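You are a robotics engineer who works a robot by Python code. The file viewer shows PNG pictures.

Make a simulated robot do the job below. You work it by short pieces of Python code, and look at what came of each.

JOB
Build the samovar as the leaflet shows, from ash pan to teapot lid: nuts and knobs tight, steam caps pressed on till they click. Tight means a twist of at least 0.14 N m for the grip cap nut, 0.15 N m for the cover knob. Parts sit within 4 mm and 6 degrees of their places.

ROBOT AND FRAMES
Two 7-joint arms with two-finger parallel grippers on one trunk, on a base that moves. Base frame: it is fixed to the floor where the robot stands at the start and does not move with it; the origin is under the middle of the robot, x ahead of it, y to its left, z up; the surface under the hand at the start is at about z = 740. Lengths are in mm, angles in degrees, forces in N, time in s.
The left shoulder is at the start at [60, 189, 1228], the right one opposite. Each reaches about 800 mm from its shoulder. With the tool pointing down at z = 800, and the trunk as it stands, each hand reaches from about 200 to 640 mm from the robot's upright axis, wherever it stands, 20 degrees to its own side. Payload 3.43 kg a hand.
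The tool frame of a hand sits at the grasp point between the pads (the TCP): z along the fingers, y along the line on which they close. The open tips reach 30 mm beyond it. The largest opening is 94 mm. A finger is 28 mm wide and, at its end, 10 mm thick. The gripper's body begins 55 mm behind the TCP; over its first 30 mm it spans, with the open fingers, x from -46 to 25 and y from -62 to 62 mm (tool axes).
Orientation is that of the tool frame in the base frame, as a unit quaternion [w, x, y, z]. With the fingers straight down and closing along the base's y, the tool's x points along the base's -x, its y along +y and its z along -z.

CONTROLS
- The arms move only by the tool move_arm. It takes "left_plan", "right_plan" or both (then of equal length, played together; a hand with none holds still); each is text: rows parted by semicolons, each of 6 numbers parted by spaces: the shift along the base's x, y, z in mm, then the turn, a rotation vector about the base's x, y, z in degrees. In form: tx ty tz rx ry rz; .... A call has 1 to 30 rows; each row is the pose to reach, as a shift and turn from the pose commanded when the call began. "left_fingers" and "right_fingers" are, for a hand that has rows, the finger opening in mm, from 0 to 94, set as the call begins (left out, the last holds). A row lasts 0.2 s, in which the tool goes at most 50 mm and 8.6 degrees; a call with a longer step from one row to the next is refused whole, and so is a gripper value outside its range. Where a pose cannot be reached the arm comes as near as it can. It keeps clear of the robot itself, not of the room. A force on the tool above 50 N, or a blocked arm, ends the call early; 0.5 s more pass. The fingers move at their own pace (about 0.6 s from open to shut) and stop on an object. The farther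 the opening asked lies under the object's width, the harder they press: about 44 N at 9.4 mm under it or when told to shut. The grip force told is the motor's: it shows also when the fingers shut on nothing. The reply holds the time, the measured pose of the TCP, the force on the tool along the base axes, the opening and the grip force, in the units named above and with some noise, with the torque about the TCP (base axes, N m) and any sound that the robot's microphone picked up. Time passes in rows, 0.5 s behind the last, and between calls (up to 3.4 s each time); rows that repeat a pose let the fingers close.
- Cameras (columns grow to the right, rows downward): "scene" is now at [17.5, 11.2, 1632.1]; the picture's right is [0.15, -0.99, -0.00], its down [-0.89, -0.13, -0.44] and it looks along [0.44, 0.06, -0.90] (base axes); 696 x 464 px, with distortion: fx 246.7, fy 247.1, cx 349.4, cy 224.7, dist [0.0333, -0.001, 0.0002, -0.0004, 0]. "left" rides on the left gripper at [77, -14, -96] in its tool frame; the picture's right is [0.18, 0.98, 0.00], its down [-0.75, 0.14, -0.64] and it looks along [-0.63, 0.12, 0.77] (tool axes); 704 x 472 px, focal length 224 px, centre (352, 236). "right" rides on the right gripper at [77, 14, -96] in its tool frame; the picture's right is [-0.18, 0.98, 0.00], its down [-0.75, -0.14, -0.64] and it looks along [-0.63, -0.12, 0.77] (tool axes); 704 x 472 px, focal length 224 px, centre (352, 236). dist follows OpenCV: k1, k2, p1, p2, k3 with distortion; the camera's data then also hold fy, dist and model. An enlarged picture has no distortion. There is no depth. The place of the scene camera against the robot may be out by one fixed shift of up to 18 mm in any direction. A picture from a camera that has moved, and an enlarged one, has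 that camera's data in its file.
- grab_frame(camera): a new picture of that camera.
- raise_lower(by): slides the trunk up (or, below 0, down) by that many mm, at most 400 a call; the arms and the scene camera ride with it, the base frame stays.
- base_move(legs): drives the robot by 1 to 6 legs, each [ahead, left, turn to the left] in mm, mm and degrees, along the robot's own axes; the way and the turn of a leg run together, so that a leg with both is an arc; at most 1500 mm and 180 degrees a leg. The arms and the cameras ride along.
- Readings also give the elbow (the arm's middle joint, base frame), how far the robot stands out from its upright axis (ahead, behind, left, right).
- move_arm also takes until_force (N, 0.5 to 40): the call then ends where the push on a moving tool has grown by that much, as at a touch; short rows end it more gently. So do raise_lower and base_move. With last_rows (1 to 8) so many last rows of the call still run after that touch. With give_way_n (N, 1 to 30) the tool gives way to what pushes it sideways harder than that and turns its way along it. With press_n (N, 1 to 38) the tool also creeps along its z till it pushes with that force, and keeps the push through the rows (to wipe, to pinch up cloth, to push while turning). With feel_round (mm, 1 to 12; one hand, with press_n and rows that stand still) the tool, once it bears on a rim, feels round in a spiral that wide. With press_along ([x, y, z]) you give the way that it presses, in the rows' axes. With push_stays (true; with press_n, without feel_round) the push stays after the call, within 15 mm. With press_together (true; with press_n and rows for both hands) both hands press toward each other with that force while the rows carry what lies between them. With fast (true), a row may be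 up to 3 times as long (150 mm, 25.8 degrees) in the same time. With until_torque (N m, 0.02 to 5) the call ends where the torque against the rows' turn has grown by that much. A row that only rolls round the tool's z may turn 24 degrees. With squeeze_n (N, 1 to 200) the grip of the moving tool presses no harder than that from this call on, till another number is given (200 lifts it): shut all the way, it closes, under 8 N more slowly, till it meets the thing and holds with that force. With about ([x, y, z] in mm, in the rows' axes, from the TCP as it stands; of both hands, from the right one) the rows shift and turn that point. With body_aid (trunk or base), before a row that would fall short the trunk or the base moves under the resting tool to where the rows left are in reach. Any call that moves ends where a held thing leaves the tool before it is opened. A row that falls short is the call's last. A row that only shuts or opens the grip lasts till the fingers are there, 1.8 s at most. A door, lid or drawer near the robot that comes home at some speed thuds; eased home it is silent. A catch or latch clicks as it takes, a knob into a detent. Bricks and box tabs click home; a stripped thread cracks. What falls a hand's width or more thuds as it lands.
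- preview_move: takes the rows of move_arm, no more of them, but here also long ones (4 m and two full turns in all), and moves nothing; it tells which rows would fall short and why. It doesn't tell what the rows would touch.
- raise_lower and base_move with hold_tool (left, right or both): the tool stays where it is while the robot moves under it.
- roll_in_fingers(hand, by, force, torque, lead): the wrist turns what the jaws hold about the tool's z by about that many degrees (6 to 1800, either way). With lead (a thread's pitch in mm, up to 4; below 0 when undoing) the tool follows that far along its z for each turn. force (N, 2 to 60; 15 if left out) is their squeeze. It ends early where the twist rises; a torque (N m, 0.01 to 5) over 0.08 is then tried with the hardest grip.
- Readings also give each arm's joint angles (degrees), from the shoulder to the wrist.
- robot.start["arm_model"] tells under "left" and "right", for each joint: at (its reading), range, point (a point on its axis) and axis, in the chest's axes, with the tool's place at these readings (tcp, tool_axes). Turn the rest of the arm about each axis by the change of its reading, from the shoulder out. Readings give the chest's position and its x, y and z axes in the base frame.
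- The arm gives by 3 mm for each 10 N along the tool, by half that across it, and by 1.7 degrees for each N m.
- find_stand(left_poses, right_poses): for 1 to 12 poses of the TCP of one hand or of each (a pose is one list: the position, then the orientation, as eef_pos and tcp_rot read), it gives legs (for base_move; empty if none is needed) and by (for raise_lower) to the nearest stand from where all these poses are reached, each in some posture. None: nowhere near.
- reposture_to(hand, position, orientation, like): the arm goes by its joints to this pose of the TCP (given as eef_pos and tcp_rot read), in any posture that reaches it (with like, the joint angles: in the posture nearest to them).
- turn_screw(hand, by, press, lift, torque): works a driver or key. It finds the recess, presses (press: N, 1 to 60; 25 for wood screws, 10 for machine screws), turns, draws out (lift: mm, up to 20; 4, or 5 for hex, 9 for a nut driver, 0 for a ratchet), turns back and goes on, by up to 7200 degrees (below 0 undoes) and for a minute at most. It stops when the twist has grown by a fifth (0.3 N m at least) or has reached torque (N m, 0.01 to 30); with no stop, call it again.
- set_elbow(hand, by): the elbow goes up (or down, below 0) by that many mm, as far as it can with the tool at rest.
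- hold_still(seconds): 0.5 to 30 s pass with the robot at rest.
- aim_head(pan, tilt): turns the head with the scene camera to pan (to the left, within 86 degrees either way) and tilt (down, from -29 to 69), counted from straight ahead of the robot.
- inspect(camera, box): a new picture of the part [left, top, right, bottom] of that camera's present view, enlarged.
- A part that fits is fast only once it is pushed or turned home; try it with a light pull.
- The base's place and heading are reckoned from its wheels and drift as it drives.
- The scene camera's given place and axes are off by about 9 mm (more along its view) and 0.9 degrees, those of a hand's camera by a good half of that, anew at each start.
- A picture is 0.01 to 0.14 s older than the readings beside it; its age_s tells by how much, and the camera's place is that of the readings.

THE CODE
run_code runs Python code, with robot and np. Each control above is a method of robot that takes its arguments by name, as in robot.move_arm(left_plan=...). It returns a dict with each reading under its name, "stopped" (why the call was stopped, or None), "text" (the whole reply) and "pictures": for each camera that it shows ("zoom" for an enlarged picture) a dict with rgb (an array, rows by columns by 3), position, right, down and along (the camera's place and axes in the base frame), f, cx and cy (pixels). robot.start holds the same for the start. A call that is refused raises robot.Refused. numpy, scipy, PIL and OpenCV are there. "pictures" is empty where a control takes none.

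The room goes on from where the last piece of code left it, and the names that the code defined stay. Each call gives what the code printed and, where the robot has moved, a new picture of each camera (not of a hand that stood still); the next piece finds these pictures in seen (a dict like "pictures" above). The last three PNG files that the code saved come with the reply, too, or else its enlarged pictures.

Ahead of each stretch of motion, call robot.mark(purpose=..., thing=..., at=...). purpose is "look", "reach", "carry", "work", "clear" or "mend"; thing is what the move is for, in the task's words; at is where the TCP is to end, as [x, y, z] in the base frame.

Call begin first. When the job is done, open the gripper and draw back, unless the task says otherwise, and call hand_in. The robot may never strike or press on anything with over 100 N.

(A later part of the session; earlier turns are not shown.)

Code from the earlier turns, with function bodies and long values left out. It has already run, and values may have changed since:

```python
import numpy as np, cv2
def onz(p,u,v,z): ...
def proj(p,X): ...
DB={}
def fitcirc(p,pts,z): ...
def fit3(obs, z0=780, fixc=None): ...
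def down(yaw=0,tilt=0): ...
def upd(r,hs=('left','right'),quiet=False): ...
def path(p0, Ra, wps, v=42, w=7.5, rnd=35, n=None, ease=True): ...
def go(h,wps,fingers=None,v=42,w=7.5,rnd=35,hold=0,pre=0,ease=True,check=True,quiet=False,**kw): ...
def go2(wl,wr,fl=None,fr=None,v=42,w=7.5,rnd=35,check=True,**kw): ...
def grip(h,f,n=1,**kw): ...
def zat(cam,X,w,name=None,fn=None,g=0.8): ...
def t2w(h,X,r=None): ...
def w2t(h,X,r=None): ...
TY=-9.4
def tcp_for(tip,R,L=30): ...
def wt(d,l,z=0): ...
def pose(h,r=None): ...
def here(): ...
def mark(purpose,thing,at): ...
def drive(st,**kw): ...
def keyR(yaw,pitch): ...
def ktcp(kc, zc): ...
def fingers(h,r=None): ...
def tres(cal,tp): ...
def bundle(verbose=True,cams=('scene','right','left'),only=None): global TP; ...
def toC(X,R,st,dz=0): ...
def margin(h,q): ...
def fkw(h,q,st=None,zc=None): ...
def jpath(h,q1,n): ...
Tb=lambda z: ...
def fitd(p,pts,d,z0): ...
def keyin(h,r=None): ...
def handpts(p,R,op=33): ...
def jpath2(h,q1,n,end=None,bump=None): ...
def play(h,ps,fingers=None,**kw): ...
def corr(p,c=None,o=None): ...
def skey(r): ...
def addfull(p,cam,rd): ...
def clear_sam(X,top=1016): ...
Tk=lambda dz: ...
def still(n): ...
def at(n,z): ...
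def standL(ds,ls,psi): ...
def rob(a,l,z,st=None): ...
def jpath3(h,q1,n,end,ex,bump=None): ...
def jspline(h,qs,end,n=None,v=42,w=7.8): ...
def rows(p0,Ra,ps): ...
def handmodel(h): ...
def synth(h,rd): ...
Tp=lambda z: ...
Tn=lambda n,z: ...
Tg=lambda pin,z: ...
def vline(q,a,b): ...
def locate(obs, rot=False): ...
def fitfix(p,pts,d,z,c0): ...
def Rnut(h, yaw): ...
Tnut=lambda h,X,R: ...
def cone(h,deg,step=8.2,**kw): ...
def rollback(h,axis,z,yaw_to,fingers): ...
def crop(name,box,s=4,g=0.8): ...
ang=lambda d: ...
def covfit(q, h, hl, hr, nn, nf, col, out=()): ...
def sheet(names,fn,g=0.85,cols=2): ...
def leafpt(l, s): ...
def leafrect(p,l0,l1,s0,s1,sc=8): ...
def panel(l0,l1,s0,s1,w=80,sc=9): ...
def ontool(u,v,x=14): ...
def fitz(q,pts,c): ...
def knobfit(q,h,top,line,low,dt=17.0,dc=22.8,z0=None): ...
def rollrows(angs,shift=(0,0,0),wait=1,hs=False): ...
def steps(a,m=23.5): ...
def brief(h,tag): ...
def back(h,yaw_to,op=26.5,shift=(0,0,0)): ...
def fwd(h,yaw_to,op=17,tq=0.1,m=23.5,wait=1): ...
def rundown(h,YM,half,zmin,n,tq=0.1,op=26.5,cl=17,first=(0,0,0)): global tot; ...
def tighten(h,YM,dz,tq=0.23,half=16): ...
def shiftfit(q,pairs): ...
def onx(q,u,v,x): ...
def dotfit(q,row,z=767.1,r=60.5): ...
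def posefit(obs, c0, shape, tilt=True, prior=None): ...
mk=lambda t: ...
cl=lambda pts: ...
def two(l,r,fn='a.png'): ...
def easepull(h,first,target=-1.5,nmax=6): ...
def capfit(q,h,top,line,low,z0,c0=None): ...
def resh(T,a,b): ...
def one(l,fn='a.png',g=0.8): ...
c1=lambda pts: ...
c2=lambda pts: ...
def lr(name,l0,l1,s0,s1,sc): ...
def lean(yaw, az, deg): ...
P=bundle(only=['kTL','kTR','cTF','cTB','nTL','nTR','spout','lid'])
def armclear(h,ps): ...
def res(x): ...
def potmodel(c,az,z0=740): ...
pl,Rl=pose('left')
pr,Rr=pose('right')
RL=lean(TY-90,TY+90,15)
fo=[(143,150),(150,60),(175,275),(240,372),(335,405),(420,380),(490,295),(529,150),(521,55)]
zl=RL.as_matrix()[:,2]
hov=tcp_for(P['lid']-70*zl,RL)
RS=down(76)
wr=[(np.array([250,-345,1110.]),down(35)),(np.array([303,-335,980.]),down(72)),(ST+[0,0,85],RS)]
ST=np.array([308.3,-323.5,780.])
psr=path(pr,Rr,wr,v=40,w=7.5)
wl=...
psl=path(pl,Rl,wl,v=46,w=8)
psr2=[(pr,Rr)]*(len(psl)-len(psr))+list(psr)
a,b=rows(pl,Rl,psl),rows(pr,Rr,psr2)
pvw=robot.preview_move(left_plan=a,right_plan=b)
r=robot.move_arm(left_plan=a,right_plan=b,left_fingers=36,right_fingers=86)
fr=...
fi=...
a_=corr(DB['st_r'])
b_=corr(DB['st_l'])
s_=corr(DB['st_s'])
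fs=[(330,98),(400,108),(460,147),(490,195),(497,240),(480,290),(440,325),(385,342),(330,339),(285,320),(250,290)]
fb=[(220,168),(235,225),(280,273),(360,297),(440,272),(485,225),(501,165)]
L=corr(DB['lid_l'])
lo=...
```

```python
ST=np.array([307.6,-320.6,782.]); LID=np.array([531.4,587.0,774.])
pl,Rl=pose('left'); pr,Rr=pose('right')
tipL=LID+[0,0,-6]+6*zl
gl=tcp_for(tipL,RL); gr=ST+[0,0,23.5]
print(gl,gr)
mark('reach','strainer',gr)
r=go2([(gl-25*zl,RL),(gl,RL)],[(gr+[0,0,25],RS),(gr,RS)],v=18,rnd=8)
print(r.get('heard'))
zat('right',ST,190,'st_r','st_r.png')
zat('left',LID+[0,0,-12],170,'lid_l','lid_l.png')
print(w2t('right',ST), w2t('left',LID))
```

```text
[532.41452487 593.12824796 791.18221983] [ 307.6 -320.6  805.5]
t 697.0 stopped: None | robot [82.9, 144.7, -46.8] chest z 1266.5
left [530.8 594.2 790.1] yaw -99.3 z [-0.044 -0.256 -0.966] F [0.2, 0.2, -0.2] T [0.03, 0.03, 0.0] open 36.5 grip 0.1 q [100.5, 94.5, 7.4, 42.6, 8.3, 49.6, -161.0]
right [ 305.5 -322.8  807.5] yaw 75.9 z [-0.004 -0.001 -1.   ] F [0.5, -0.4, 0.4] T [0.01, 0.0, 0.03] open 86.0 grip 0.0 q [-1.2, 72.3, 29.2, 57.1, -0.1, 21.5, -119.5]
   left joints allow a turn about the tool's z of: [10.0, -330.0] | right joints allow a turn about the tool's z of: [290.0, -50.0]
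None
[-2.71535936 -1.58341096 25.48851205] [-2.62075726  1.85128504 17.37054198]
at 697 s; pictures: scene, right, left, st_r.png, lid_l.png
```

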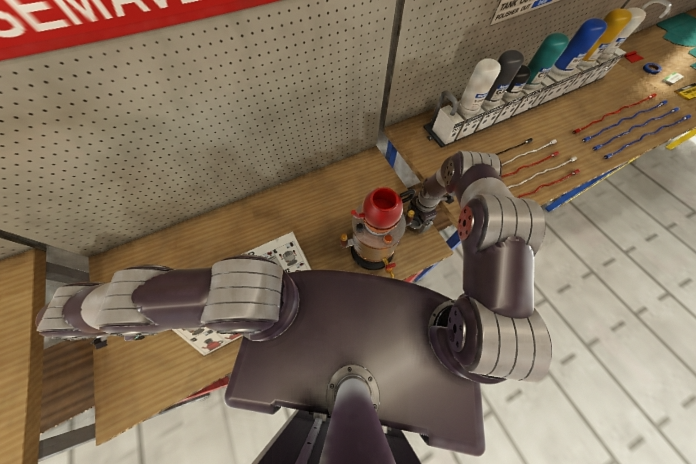

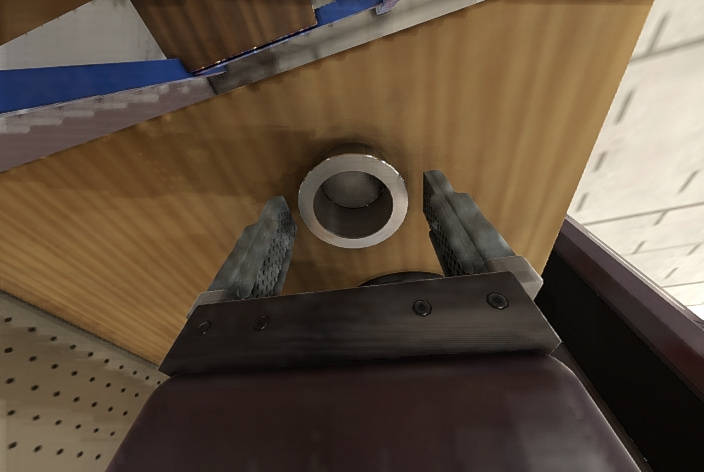

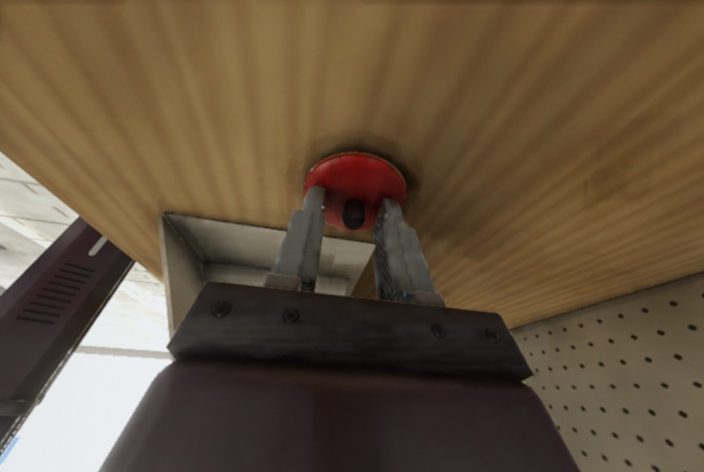

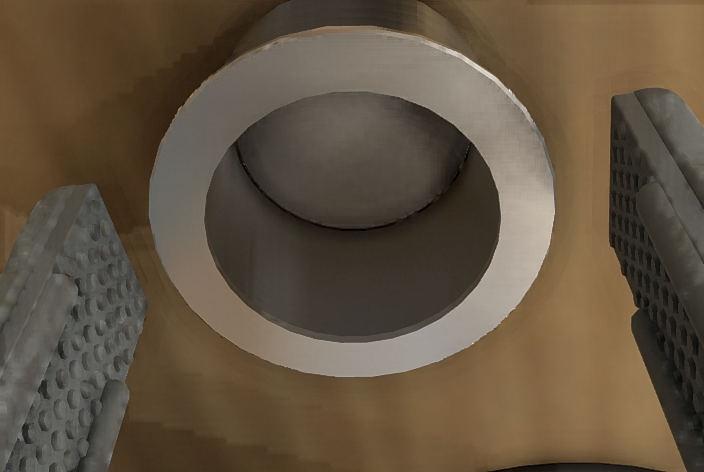

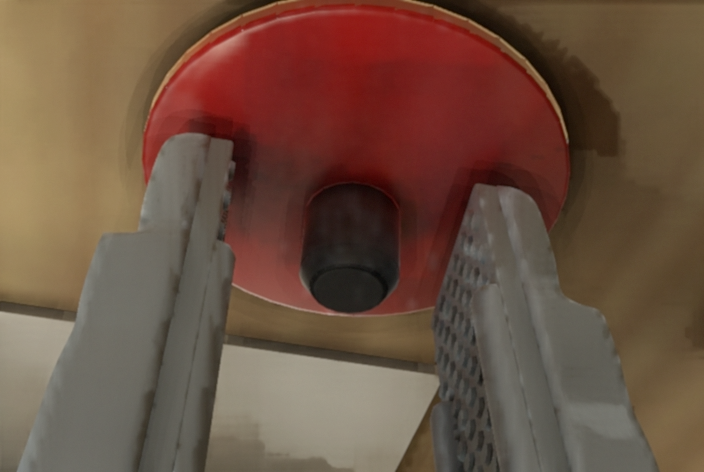

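```python
a2=corr(DB['st_r'])
fi2=[(205,215),(215,168),(260,118),(305,98),(358,91),(410,102),(460,132),(490,172),(501,220),(485,272),(440,318),(395,337),(345,343),(290,330),(240,298),(214,260)]
fr2=[(149,205),(160,145),(200,92),(265,47),(350,30),(430,44),(500,90),(540,145),(554,205),(540,270),(500,322),(430,364),(355,377),(280,365),(215,325),(168,268)]
print(fit3([(a_,fi),(a2,fi2)],780), fit3([(a_,fr),(a2,fr2)],780))
for z in (778,780,782,784): 
    c,d,res=fitcirc(a2,fi2,z); print(z,c,d,res,w2t('right',np.array([c[0],c[1],z])),fitcirc(a_,fi,z)[:2])
# finger tip corners on planes y=+-43 of the tool
def ontool(h,pic,u,v,y):
    A=w2t(h,onz(pic,u,v,900.)); B=w2t(h,onz(pic,u,v,700.))
    t=(y-A[1])/(B[1]-A[1]); return A+t*(B-A)
for uv,y in (((95,184),-43),((147,313),-43),((611,97),43),((611,245),43)): print(uv,np.round(ontool('right',a2,*uv,y),1))
for x in (-14,0,14):
    print(x,proj(a2,t2w('right',np.array([x,-43,30.]))),proj(a2,t2w('right',np.array([x,43,30.]))))
```

```text
(array([ 308.1, -319. ,  777.8,   52.5]), 0.47) (array([ 308. , -319.2,  778. ,   71.1]), 0.81)
778 [ 308.  -319.1] 52.8 0.2 [-4.27555783 -1.62288266 29.48528859] (array([ 308.3, -319. ]), np.float64(51.9))
780 [ 307.5 -320.3] 52.0 0.19 [-2.98604341 -1.42150667 27.48864133] (array([ 307.9, -319.8]), np.float64(51.4))
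782 [ 306.9 -321.5] 51.2 0.19 [-1.67222671 -1.12312961 25.49243072] (array([ 307.6, -320.5]), np.float64(50.8))
784 [ 306.4 -322.7] 50.3 0.19 [-0.38271229 -0.92175362 23.49578347] (array([ 307.3, -321.3]), np.float64(50.2))
(95, 184) [ 14.  -43.   28.1]
(147, 313) [-13.2 -43.   26.3]
(611, 97) [14.7 43.  26.5]
(611, 245) [-12.3  43.   24.9]
-14 [[152.09272993 303.96160297]] [[604.24170288 236.58337417]]
0 [[126.45707784 244.93030412]] [[604.97841825 168.79758584]]
14 [[ 97.65242475 178.60173642]] [[605.81366224  91.94609714]]
at 697 s; pictures: none, as the robot has not moved
```

```python
pl,Rl=pose('left'); pr,Rr=pose('right')
d=np.array([1.5,2.0,-4.5])
mark('reach','strainer',pr+d)
a=rows(pl,Rl,[(pl,Rl)]*2); b=rows(pr,Rr,[(pr+d*0.6,Rr),(pr+d,Rr)])
r=robot.move_arm(left_plan=a,right_plan=b,left_fingers=0); upd(r)
assert pose('right')[0][2]<804.5
r=grip('right',0,1,squeeze_n=22)
print(r['right_opening'],r['right_gripper_force'],r['left_opening'])
zat('right',ST,190,'st_r','st_r.png')
zat('left',LID+[0,0,-12],170,'lid_l','lid_l.png')
```

```text
t 697.7 stopped: None | robot [82.9, 144.7, -46.8] chest z 1266.5
left [530.4 594.4 790.2] yaw -99.5 z [-0.044 -0.26  -0.965] F [0.4, -0.6, 0.8] T [-0.04, -0.03, 0.01] open 14.4 grip 44.3 q [100.6, 94.5, 7.4, 42.5, 8.2, 49.7, -161.2]
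right [ 308.6 -319.4  801.5] yaw 75.9 z [-0.002 -0.001 -1.   ] F [1.4, 0.4, -0.5] T [0.03, 0.02, 0.0] open 86.0 grip 0.0 q [-1.7, 73.2, 29.1, 56.5, -0.2, 21.3, -118.9]
   left joints allow a turn about the tool's z of: [10.0, -330.0] | right joints allow a turn about the tool's z of: [290.0, -50.0]
t 699.5 stopped: None | robot [82.9, 144.7, -46.8] chest z 1266.5
right [ 308.7 -319.4  801.9] yaw 76.3 z [-0.003  0.    -1.   ] F [-1.2, -0.1, 5.1] T [0.04, 0.15, -0.01] open 68.6 grip 20.9 q [-1.7, 73.3, 29.0, 56.4, 0.2, 21.5, -119.7]
   right_mean force: [-0.09, 0.08, 0.55] | right joints allow a turn about the tool's z of: [290.0, -50.0]
68.6 20.9 14.3
at 700 s; pictures: scene, right, left, st_r.png, lid_l.png
```

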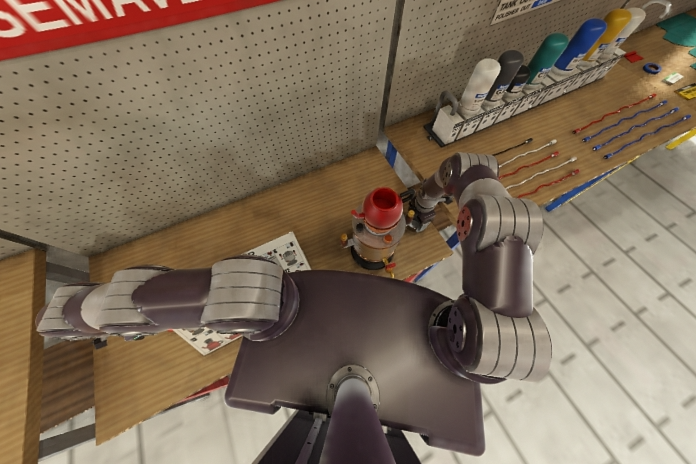

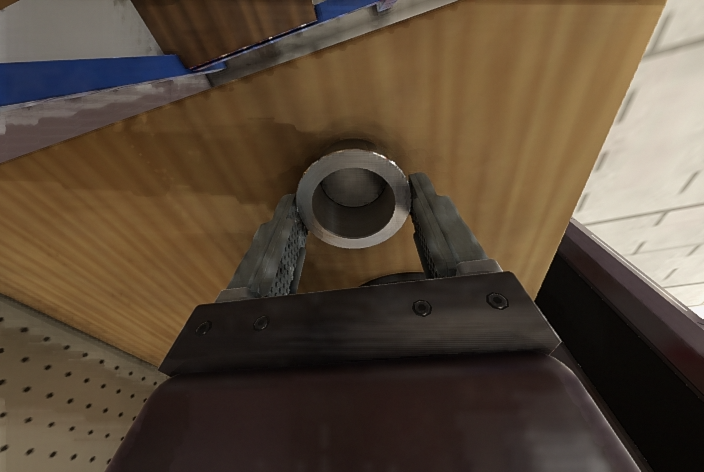

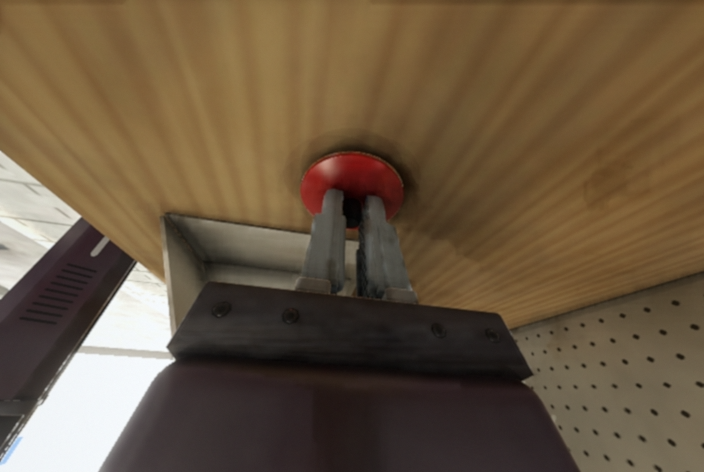

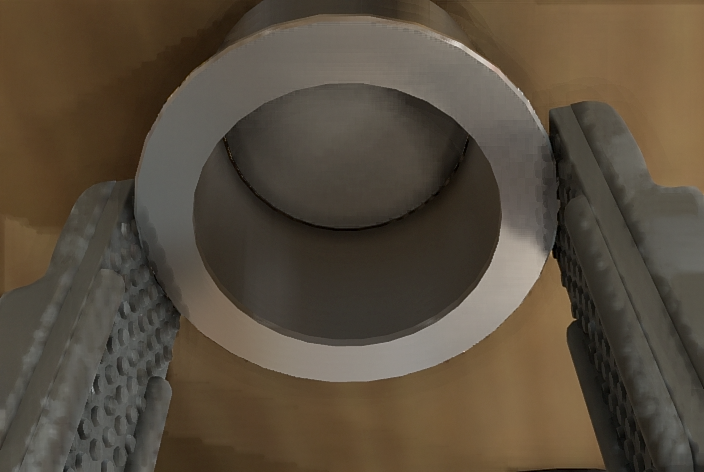

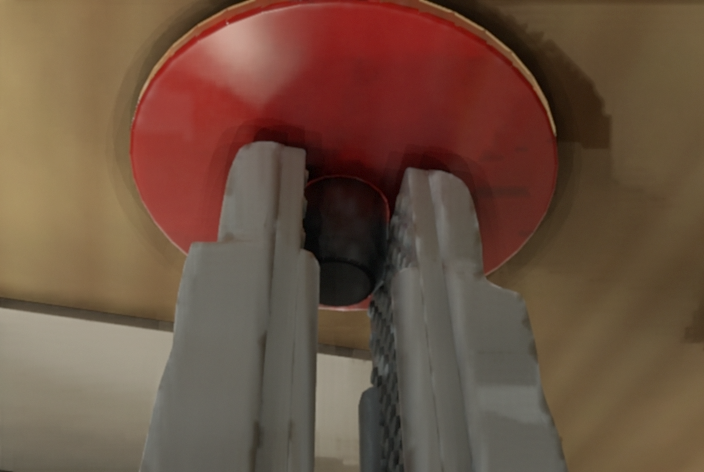

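```python
a3=corr(DB['st_r'])
fi3=[(193,212),(203,165),(245,113),(295,90),(352,83),(408,94),(458,125),(490,168),(501,217),(486,272),(440,320),(395,340),(340,346),(285,333),(232,298),(203,258)]
c,d,res=fitcirc(a3,fi3,780); print(c,d,res)
STR=w2t('right',np.array([c[0],c[1],780.])); print('STR',STR)
L2=corr(DB['lid_l'])
lo2=[(131,150),(140,100),(175,52),(230,13),(420,8),(480,38),(530,90),(556,160),(543,215),(505,262),(150,212),(180,250),(345,311)]
for z in (750,752,754,756): c,d,res=fitcirc(L2,lo2,z); print(z,c,d,res,w2t('left',np.array([c[0],c[1],z])),fitcirc(L,lo,z)[:2])
pl,Rl=pose('left'); pr,Rr=pose('right')
MO=np.array([325.8,-121.0,1120.])
top=MO+[0,0,58]-RS.apply(STR); print(top)
wr=[(pr+[0,-4,60],RS),(pr+[0,-8,300],RS),(np.array([314,-270,top[2]+2]),RS),(top,RS)]
psr=path(pr,Rr,wr,v=32,w=7.5); print(len(psr))
print([clear_sam(np.vstack([handpts(p,R,70),[p+R.apply(STR+[35*np.cos(t),35*np.sin(t),zz]) for t in np.arange(0,6.3,.5) for zz in (0,40)]]),1120)[0] for p,R in psr])
wl=[(pl-40*zl,RL),(wt(435,700,1090),lean(-99.4,TY+90,2)),(wt(445,520,1150),lean(-99.4,TY+90,2)),(wt(470,260,1180),lean(-99.4,TY+90,10))]
psl=path(pl,Rl,wl,v=42,w=7.5,n=None); print(len(psl))
print([clear_sam(np.vstack([handpts(p,R,15),[p+[36*np.cos(t),36*np.sin(t)-7,-50] for t in np.arange(0,6.3,.5)]]),1120)[1] for p,R in psl])
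```

```text
[ 308.4 -321. ] 51.4 0.48
STR [ 1.60310149 -0.14495039 21.90030024]
750 [529.  586.7] 72.5 0.67 [ 1.50939718 -0.30608726 41.67601224] (array([531.4, 585.6]), np.float64(71.5))
752 [529.1 588.8] 71.2 0.66 [ 2.99601301 -0.55574401 39.19656778] (array([531.5, 586.9]), np.float64(70.8))
754 [529.2 590.8] 69.9 0.64 [ 4.38749488 -0.78884532 36.74311266] (array([531.6, 588.2]), np.float64(70.1))
756 [529.2 592.8] 68.7 0.63 [ 5.76301471 -1.1205667  34.29405037] (array([531.7, 589.5]), np.float64(69.3))
[ 326.04718061 -119.4094508  1199.90030024]
20
[21, 23, 24, 25, 35, 36, 36, 37, 52, 75, 81, 66, 51, 34, 20, 19, 19, 18, 18, 18]
20
[27, 33, 36, 38, 40, 43, 45, 46, 28, 42, 47, 52, 54, 54, 57, 110, 115, 119, 123, 124]
at 700 s; pictures: none, as the robot has not moved
```

```python
c,d,res=fitcirc(L2,lo2,750); LIDT=w2t('left',np.array([c[0],c[1],750.])); RLID=pose('left')[1]
wl=[(pl+[1,8,45],RL),(wt(435,705,1110),lean(-99.4,TY+90,2)),(wt(445,520,1160),lean(-99.4,TY+90,2)),(wt(470,260,1180),lean(-99.4,TY+90,10))]
psl=path(pl,Rl,wl,v=42,w=7.5)
n=max(len(psl),len(psr)); psl=path(pl,Rl,wl,v=42,w=7.5,n=n); psr=path(pr,Rr,wr,v=32,w=7.5,n=n)
a,b=rows(pl,Rl,psl),rows(pr,Rr,psr)
pvw=robot.preview_move(left_plan=a,right_plan=b); print(n,pvw['text'][:400])
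assert 'every row is in reach' in pvw['text']
mark('carry','strainer',top)
r=robot.move_arm(left_plan=a,right_plan=b); upd(r)
print(r.get('heard'))
zat('right',MO,230,'st_r','st_r.png')
zat('scene',MO+[0,0,15],75,'st_s','st_s.png')
zat('left',t2w('left',LIDT),170,'lid_l','lid_l.png')
print(t2w('right',STR))
```

```text
20 every row is in reach
t 704.0 stopped: None | robot [82.9, 144.7, -46.8] chest z 1267.9
left [ 509.8  180.7 1180.3] yaw -99.3 z [-0.031 -0.168 -0.985] F [-0.5, 0.0, -1.0] T [0.03, -0.04, 0.01] open 14.4 grip 44.2 q [38.8, -6.2, 20.9, 126.3, 15.1, 40.6, -104.8]
right [ 326.7 -119.  1200.2] yaw 75.7 z [ 0.007  0.003 -1.   ] F [0.0, -0.8, -0.4] T [0.03, -0.01, -0.03] open 68.6 grip 20.9 q [-29.1, 2.9, 24.7, 102.0, 0.4, 50.0, -91.8]
   left joints allow a turn about the tool's z of: [60.0, -270.0] | right joints allow a turn about the tool's z of: [260.0, -80.0]
None
[ 326.62481627 -120.50218162 1178.29303604]
at 704 s; pictures: scene, right, left, st_r.png, st_s.png, lid_l.png
```

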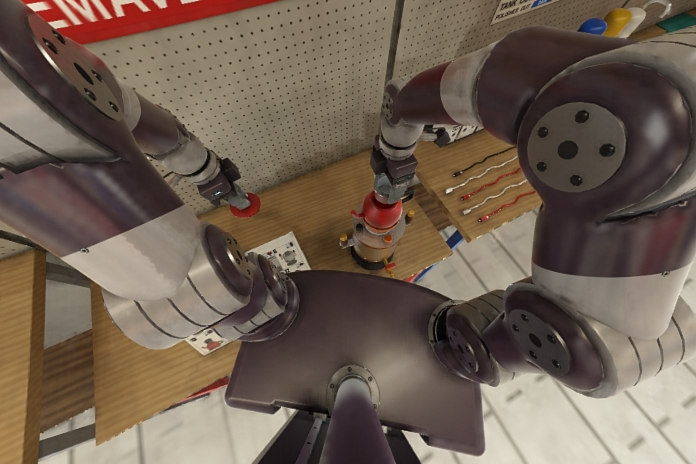

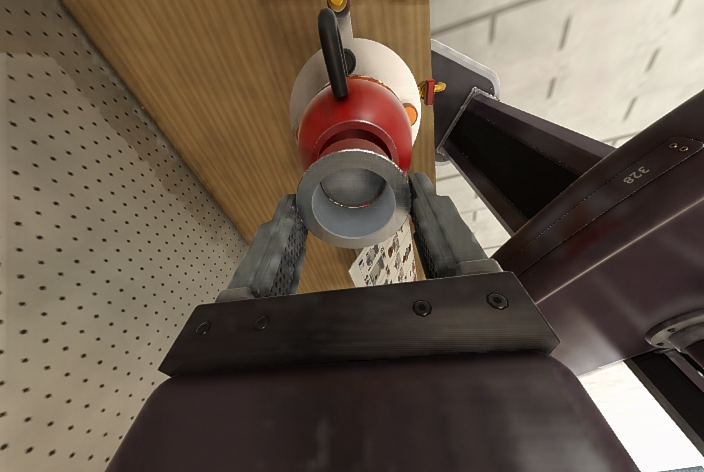

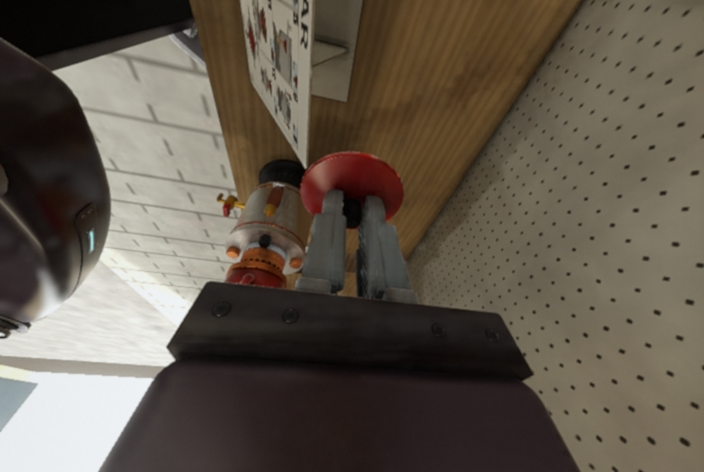

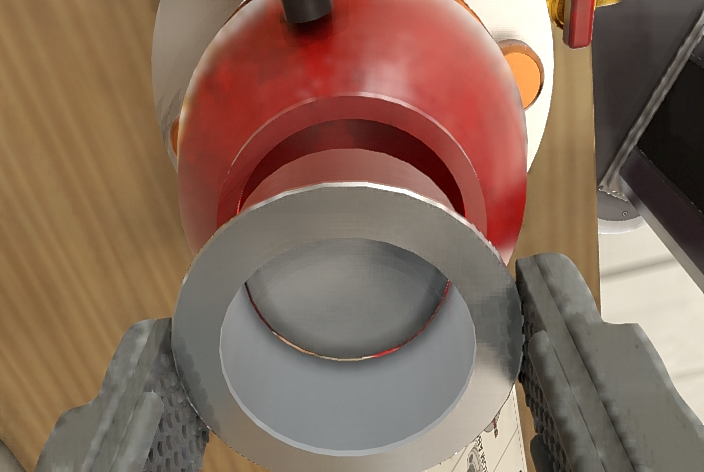

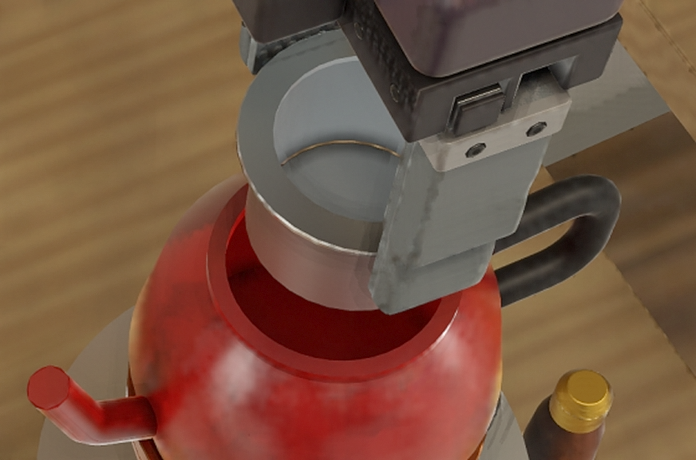

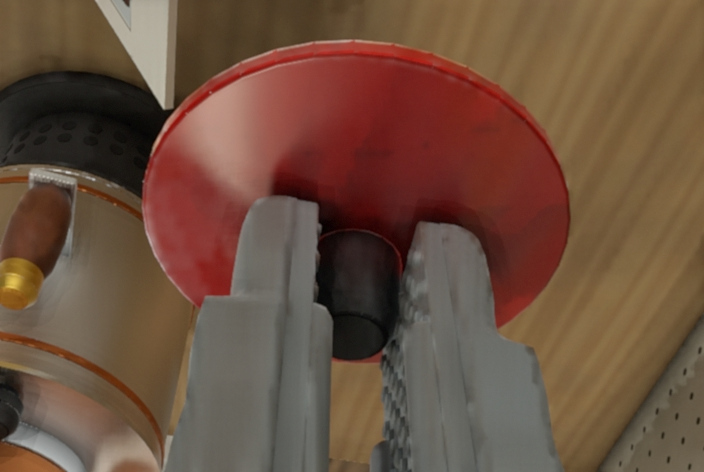

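```python
a4=corr(DB['st_r']); s4=corr(DB['st_s'])
m_r=[(237,213),(248,181),(275,149),(310,127),(352,119),(395,127),(430,150),(455,183),(466,218)]
b_r=[(243,203),(265,180),(300,158),(352,148),(400,157),(435,180),(458,210)]
m_s=[(244,208),(228,238),(226,275),(243,315),(280,347),(335,361),(385,353),(422,329),(438,304)]
b_s=[(246,232),(256,262),(285,290),(325,306),(370,310)]
f_r=[(220,345),(235,293),(280,254),(350,237),(415,252),(458,290),(476,345),(462,400),(420,440),(350,457),(280,440),(236,398)]
f_s=[(375,62),(350,56),(310,70),(282,100),(273,135),(285,175),(315,205),(350,219),(380,222)]
print('mouth',fit3([(a4,m_r),(s4,m_s)],1120),fitfix(a4,m_r,61.6,1120,[326,-121])[0],fitfix(s4,m_s,61.6,1120,[326,-121])[0])
print('bottom',fit3([(a4,b_r),(s4,b_s)],1138),fitcirc(a4,b_r,1138.5),fitcirc(s4,b_s,1138.5))
print('flange',fit3([(a4,f_r),(s4,f_s)],1178),fitcirc(a4,f_r,1178.3),fitcirc(s4,f_s,1178.3))
```

```text
mouth (array([ 326. , -119.5, 1117.7,   61.1]), 1.16) [ 326.7 -119.4] [ 324.6 -118.9]
bottom (array([ 326. , -121.4, 1140. ,   57.4]), 0.7) (array([ 327.2, -119.3]), np.float64(60.6), np.float64(0.2)) (array([ 326. , -121.4]), np.float64(56.1), np.float64(0.41))
flange (array([ 325.6, -121.2, 1179.9,   50.8]), 1.63) (array([ 326.6, -120.2]), np.float64(52.1), np.float64(0.36)) (array([ 325.5, -122.2]), np.float64(50.7), np.float64(1.09))
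at 704 s; pictures: none, as the robot has not moved
```

```python
pr,Rr=pose('right')
tg=np.array([pr[0]-0.3,pr[1]+1.0,1149.0])
mark('carry','strainer',tg)
r=go('right',[(np.array([tg[0],tg[1],1190]),Rr),(tg,Rr)],v=5,rnd=2,ease=False,until_force=2.5)
print(r.get('heard'),t2w('right',STR))
zat('right',MO,230,'st_r','st_r.png')
zat('scene',MO+[0,0,5],75,'st_s','st_s.png')
```

```text
t 707.0 stopped: stopped in row 11 (right hand): the force on the tool changed by as much as was asked; the commanded pose now lies on the row's line, as far along as the tool got | robot [82.9, 144.7, -46.8] chest z 1267.8
right [ 325.6 -117.3 1149.6] yaw 75.7 z [ 0.007  0.003 -1.   ] F [0.2, 0.3, -0.5] T [0.04, 0.01, 0.05] open 68.6 grip 20.5 q [-29.2, 6.2, 29.1, 103.2, 0.5, 41.1, -91.8]
   right joints allow a turn about the tool's z of: [260.0, -80.0]
None [ 325.46781184 -118.84045338 1127.69303604]
at 707 s; pictures: scene, right, st_r.png, st_s.png
```

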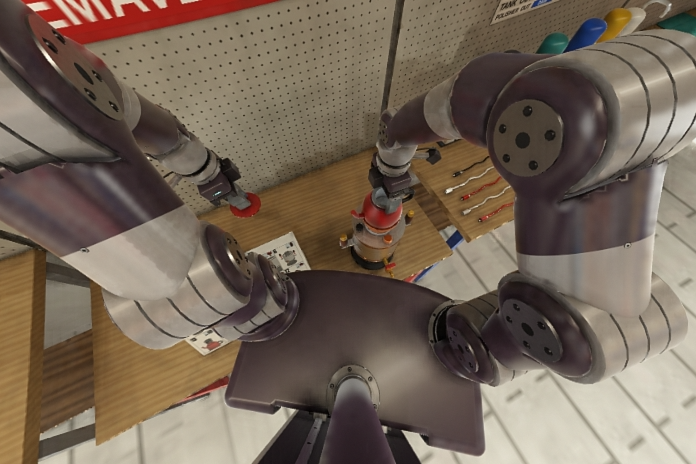

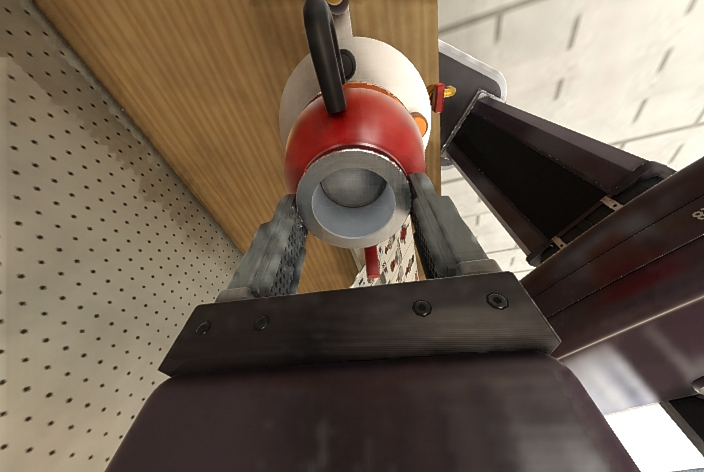

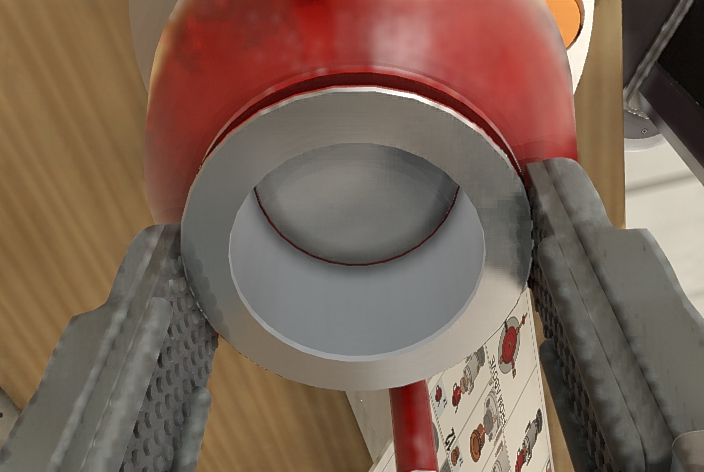

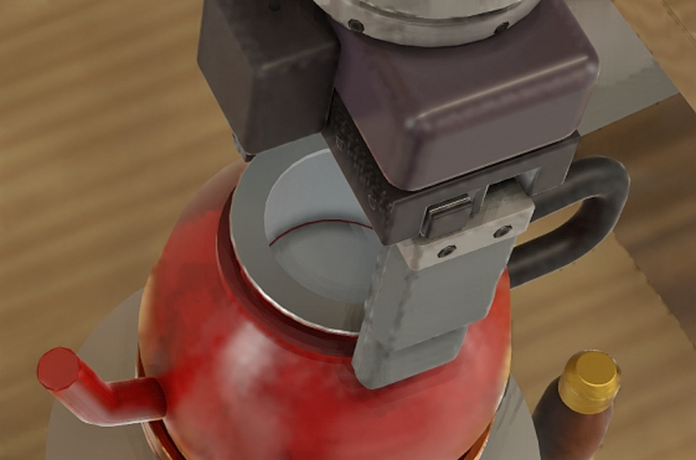

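```python
pr,Rr=pose('right')
tg=pr+[0,-5,50]
mark('clear','strainer',tg)
r=go('right',[(pr+[0,0,20],Rr),(tg,Rr)],fingers=82,pre=2,v=25,rnd=8,squeeze_n=200)
print(r.get('heard'))
zat('right',MO,150,'st_r','st_r.png')
zat('scene',MO+[0,0,0],60,'st_s','st_s.png')
```

```text
t 708.8 stopped: None | robot [82.9, 144.7, -46.8] chest z 1267.9
right [ 327.2 -124.4 1202.1] yaw 75.7 z [ 0.007  0.003 -1.   ] F [0.2, 0.7, -0.1] T [-0.02, 0.04, 0.02] open 82.6 grip 0.0 q [-28.3, 3.0, 24.5, 101.8, 0.4, 50.3, -92.6]
   right joints allow a turn about the tool's z of: [260.0, -80.0]
None
at 709 s; pictures: scene, right, st_r.png, st_s.png
```

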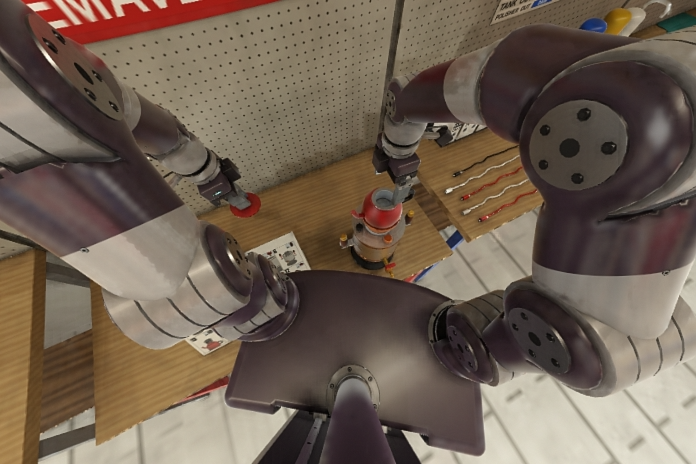

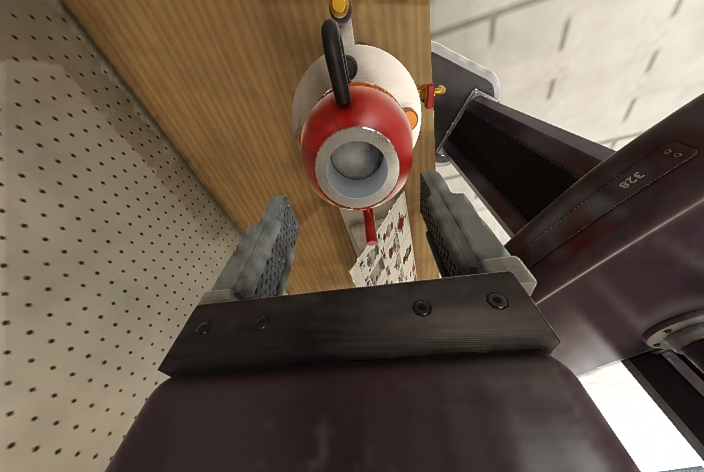

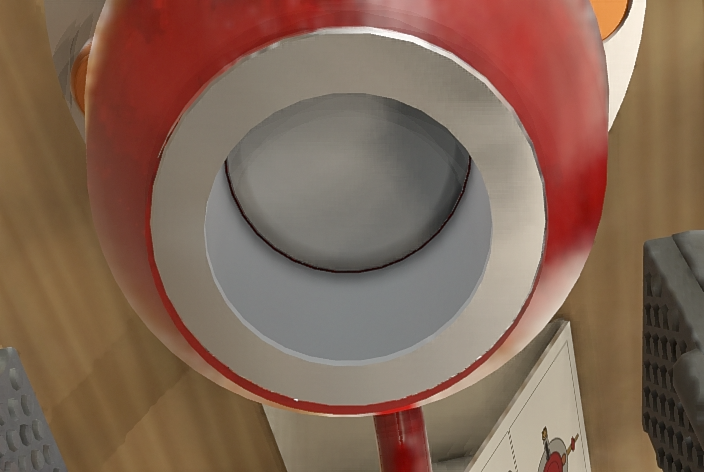

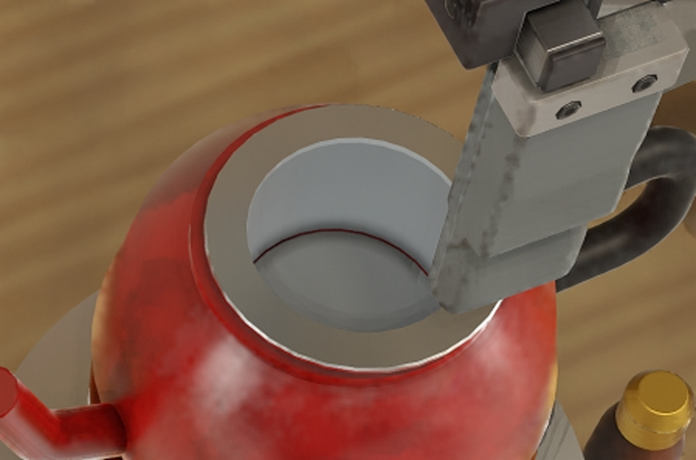

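```python
a5=corr(DB['st_r']); s5=corr(DB['st_s'])
i_r=[(205,225),(218,170),(262,117),(305,98),(350,93),(400,102),(445,129),(480,175),(493,228),(480,285),(440,335),(395,358),(345,365),(295,356),(248,327),(216,280)]
i_s=[(246,225),(256,188),(290,155),(350,138),(400,147),(440,170),(262,275),(300,315),(370,333),(410,324),(432,312)]
print(fit3([(a5,i_r),(s5,i_s)],1121))
for z in (1120,1121.5,1123): print(z,fitcirc(a5,i_r,z),fitcirc(s5,i_s,z))
o_r=[(147,235),(160,300),(200,360),(270,403),(350,415),(420,404),(490,362),(535,295),(548,235)]
o_s=[(190,235),(195,195),(220,150),(270,115),(200,285),(230,325),(280,362),(350,384)]
print('pot rim',fit3([(a5,o_r),(s5,o_s)],1119),fitcirc(a5,o_r,1119),fitcirc(s5,o_s,1119))
pl,Rl=pose('left'); pr,Rr=pose('right')
SC=np.array([326.0,-121.0,1121.5])
RT=RLID
top=SC+[0,0,10+22]-RT.apply(LIDT); print(top, RT.as_matrix()[:,2])
wl=[(np.array([400,20,top[2]+4]),RT),(top,RT)]
wr=[(np.array([270,-240,1205.]),down(45)),(np.array([140,-275,1185.]),down(-18))]
psr=path(pr,Rr,wr,v=40,w=7.8); psl=path(pl,Rl,wl,v=36,w=7.5)
print(len(psr),len(psl))
n=len(psr)+2
psl=[(pl,Rl)]*(n-len(psl))+list(psl); psr=list(psr)+[psr[-1]]*2
a,b=rows(pl,Rl,psl),rows(pr,Rr,psr)
pvw=robot.preview_move(left_plan=a,right_plan=b); print(n,pvw['text'][:400])
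print([int(np.linalg.norm(x[0]-y[0])) for x,y in zip(psl,psr)])
```

```text
(array([ 325.5, -121.1, 1121.1,   50.9]), 1.61)
1120 (array([ 326.9, -120.5]), np.float64(51.5), np.float64(0.44)) (array([ 324.4, -122.3]), np.float64(51.0), np.float64(0.5))
1121.5 (array([ 326.6, -121.1]), np.float64(51.1), np.float64(0.44)) (array([ 323.8, -121.6]), np.float64(50.9), np.float64(0.5))
1123 (array([ 326.3, -121.7]), np.float64(50.6), np.float64(0.44)) (array([ 323.2, -120.8]), np.float64(50.7), np.float64(0.5))
pot rim (array([ 326.3, -119.9, 1120. ,   73. ]), 2.27) (array([ 328. , -118.6]), np.float64(72.6), np.float64(0.51)) (array([ 324.4, -121.6]), np.float64(75.2), np.float64(0.31))
[ 327.89168332 -111.65529561 1194.1       ] [-0.04392816 -0.25989358 -0.96463757]
14 12
16 every row is in reach
[371, 403, 434, 460, 463, 448, 430, 409, 388, 368, 348, 329, 307, 280, 258, 249]
at 709 s; pictures: scene
```

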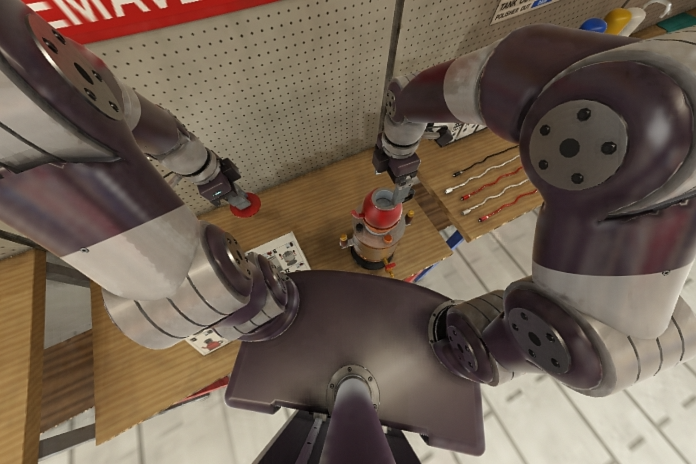

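```python
psr=path(pr,Rr,wr,v=40,w=7.8); psl=path(pl,Rl,wl,v=36,w=7.5)
psl=[(pl,Rl)]*(len(psr)-len(psl))+list(psl)
a,b=rows(pl,Rl,psl),rows(pr,Rr,psr)
pvw=robot.preview_move(left_plan=a,right_plan=b); print(pvw['text'][:400])
assert 'every row is in reach' in pvw['text']
mark('carry','teapot lid',top)
r=robot.move_arm(left_plan=a,right_plan=b,right_fingers=30); upd(r)
print(r.get('heard'),t2w('left',LIDT))
zat('left',SC+[0,0,15],230,'lid_l','lid_l.png')
zat('right',SC+[0,0,15],140,'lid_r','lid_r.png')
zat('scene',SC+[0,0,15],65,'lid_s','lid_s.png')
```

```text
every row is in reach
t 712.9 stopped: None | robot [82.9, 144.7, -46.8] chest z 1271.9
left [ 325.4 -111.5 1195. ] yaw -99.6 z [-0.042 -0.256 -0.966] F [0.6, 0.4, -0.6] T [-0.02, -0.03, 0.0] open 14.4 grip 43.7 q [-31.5, 3.8, 16.4, 116.7, 11.8, 29.6, -32.7]
right [ 138.9 -273.1 1183.2] yaw -17.6 z [-0.002  0.002 -1.   ] F [-0.8, 0.0, -0.9] T [-0.02, 0.03, -0.02] open 30.1 grip 0.0 q [14.5, -6.1, 28.7, 114.3, 0.0, 43.3, -41.8]
   left joints allow a turn about the tool's z of: [140.0, -200.0] | right joints allow a turn about the tool's z of: [210.0, -130.0]
None [ 323.53730873 -120.69916438 1154.35691124]
at 713 s; pictures: scene, right, left, lid_l.png, lid_r.png, lid_s.png
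```

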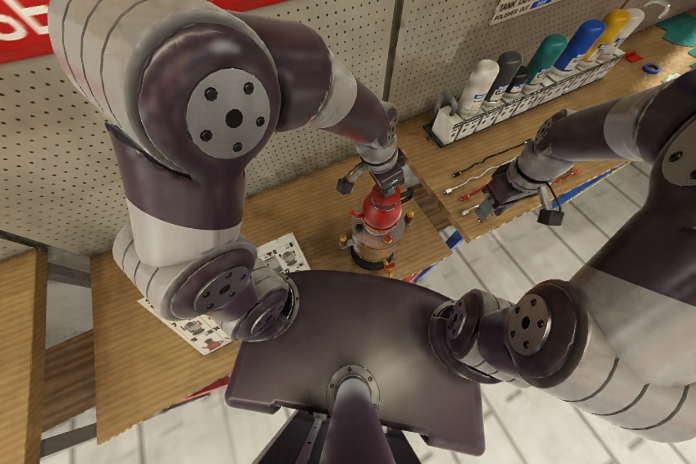

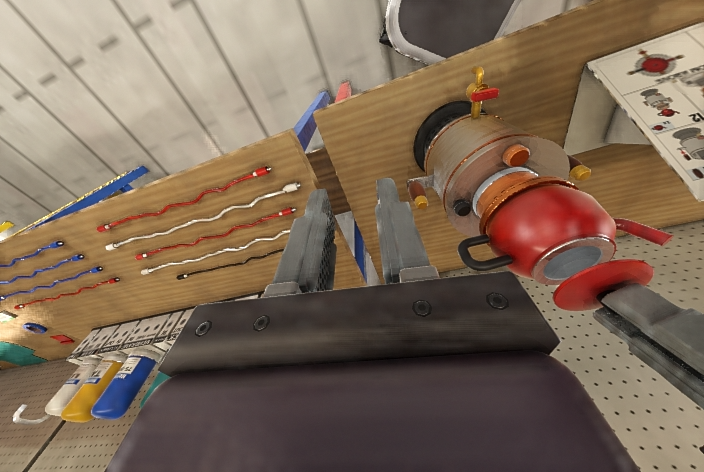

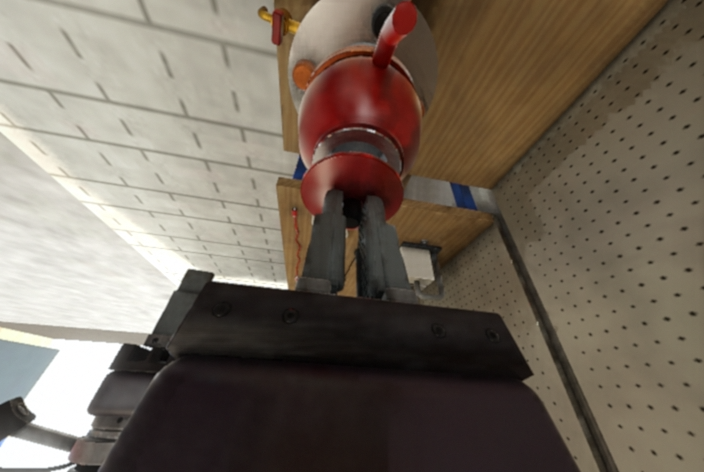

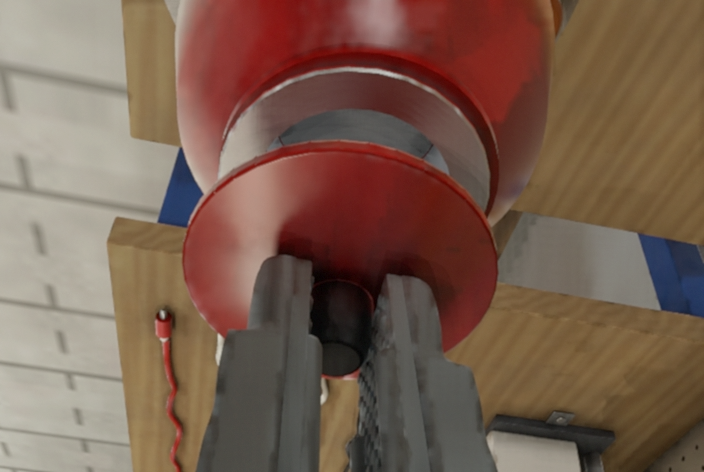

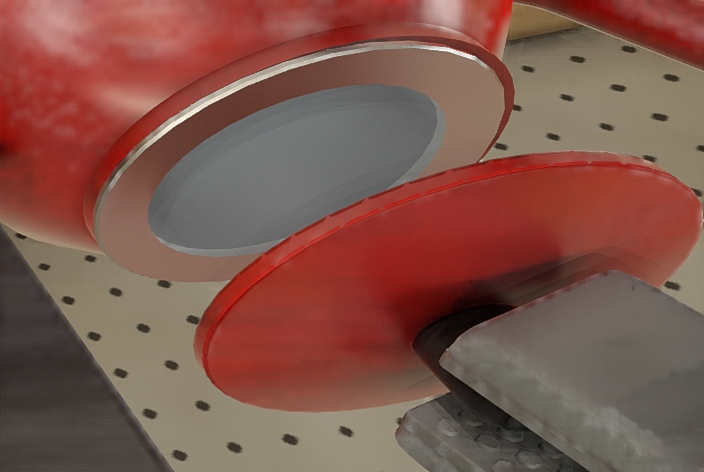

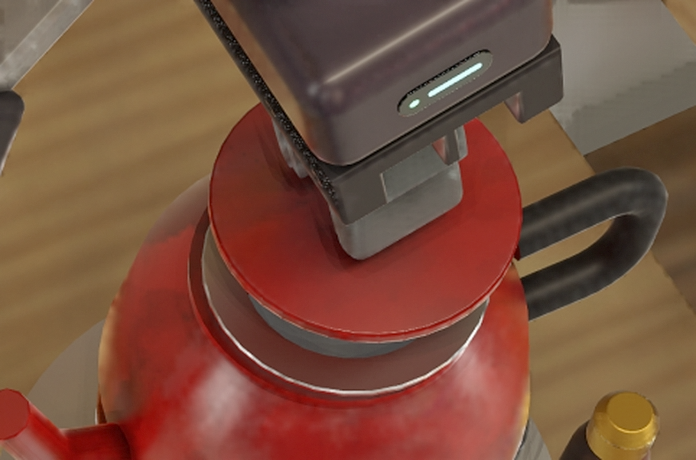

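```python
A=corr(DB['lid_r']); B=corr(DB['lid_s']); C=corr(DB['lid_l'])
s_r=[(148,218),(165,178),(215,137),(285,101),(360,85),(415,91),(445,120),(435,155),(410,182),(280,243),(220,256),(170,248)]
l_r=[(204,355),(220,315),(270,270),(350,222),(440,188),(540,166),(620,164),(680,183),(703,212),(690,255),(400,402),(300,411),(240,401)]
l_s=[(209,200),(220,150),(245,113),(480,122),(508,160),(522,215),(510,265),(480,300),(430,327),(375,335),(315,323),(260,290),(222,245)]
l_l=[(184,255),(195,215),(230,180),(280,158),(340,151),(400,162),(450,188),(485,225),(497,265),(485,310),(450,348),(220,333),(195,298)]
sf_s=[(203,260),(212,305),(245,350),(300,380),(365,389),(420,377),(460,349),(485,305)]
sf_l=[(220,165),(230,128),(260,97),(300,77),(350,69),(400,78),(445,103),(478,145),(490,190)]
sf_r=[(95,222),(110,183),(160,133),(230,93),(310,62),(390,48),(455,54),(495,80),(503,115),(480,160),(180,281),(125,268)]
print('lid',fit3([(A,l_r),(B,l_s),(C,l_l)],1154))
print('flange',fit3([(A,sf_r),(B,sf_s),(C,sf_l)],1121))
for nm,pic,l,s in (('r',A,l_r,sf_r),('s',B,l_s,sf_s),('l',C,l_l,sf_l)):
    a1=fitcirc(pic,l,1154.4); a2_=fitcirc(pic,s,1121.3); print(nm,a1,a2_,'diff',a1[0]-a2_[0])
print(fitcirc(A,s_r,1121.3))
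```

```text
lid (array([ 322.8, -120.6, 1154. ,   71.7]), 1.35)
flange (array([ 324.8, -121.7, 1121.4,   69.4]), 1.5)
r (array([ 321.7, -120.2]), np.float64(71.6), np.float64(0.52)) (array([ 324.7, -121.4]), np.float64(69.1), np.float64(0.61)) diff [-3.   1.2]
s (array([ 322. , -120.6]), np.float64(71.8), np.float64(0.66)) (array([ 324.5, -122.2]), np.float64(69.8), np.float64(0.23)) diff [-2.5  1.6]
l (array([ 323.8, -120.4]), np.float64(71.2), np.float64(0.34)) (array([ 325.5, -122.4]), np.float64(70.3), np.float64(0.53)) diff [-1.7  2. ]
(array([ 324.6, -121.1]), np.float64(50.0), np.float64(1.5))
at 713 s; pictures: none, as the robot has not moved
```

```python
pl,Rl=pose('left')
tg=pl+np.array([1.8,-0.8,-33])
mark('carry','teapot lid',tg+[0,0,3])
r=go('left',[(pl+[1.8,-0.8,-9],Rl),(tg,Rl)],v=3.5,rnd=2,ease=False,until_force=2.5)
print(r.get('heard'),t2w('left',LIDT))
zat('left',SC+[0,0,3],200,'lid_l','lid_l.png')
zat('right',SC+[0,0,3],120,'lid_r','lid_r.png')
zat('scene',SC+[0,0,3],55,'lid_s','lid_s.png')
```

```text
t 715.4 stopped: stopped in row 10 (left hand): the force on the tool changed by as much as was asked; the commanded pose now lies on the row's line, as far along as the tool got | robot [82.9, 144.7, -46.8] chest z 1271.8
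left [ 329.8 -113.6 1164.5] yaw -99.6 z [-0.041 -0.254 -0.966] F [-0.1, 0.0, -1.1] T [0.01, -0.01, 0.02] open 14.4 grip 44.0 q [-30.8, 6.6, 19.4, 116.5, 14.6, 24.4, -36.5]
   left joints allow a turn about the tool's z of: [130.0, -210.0]
None [ 328.07156406 -122.69595357 1123.8422974 ]
at 715 s; pictures: scene, left, lid_l.png, lid_r.png, lid_s.png
```

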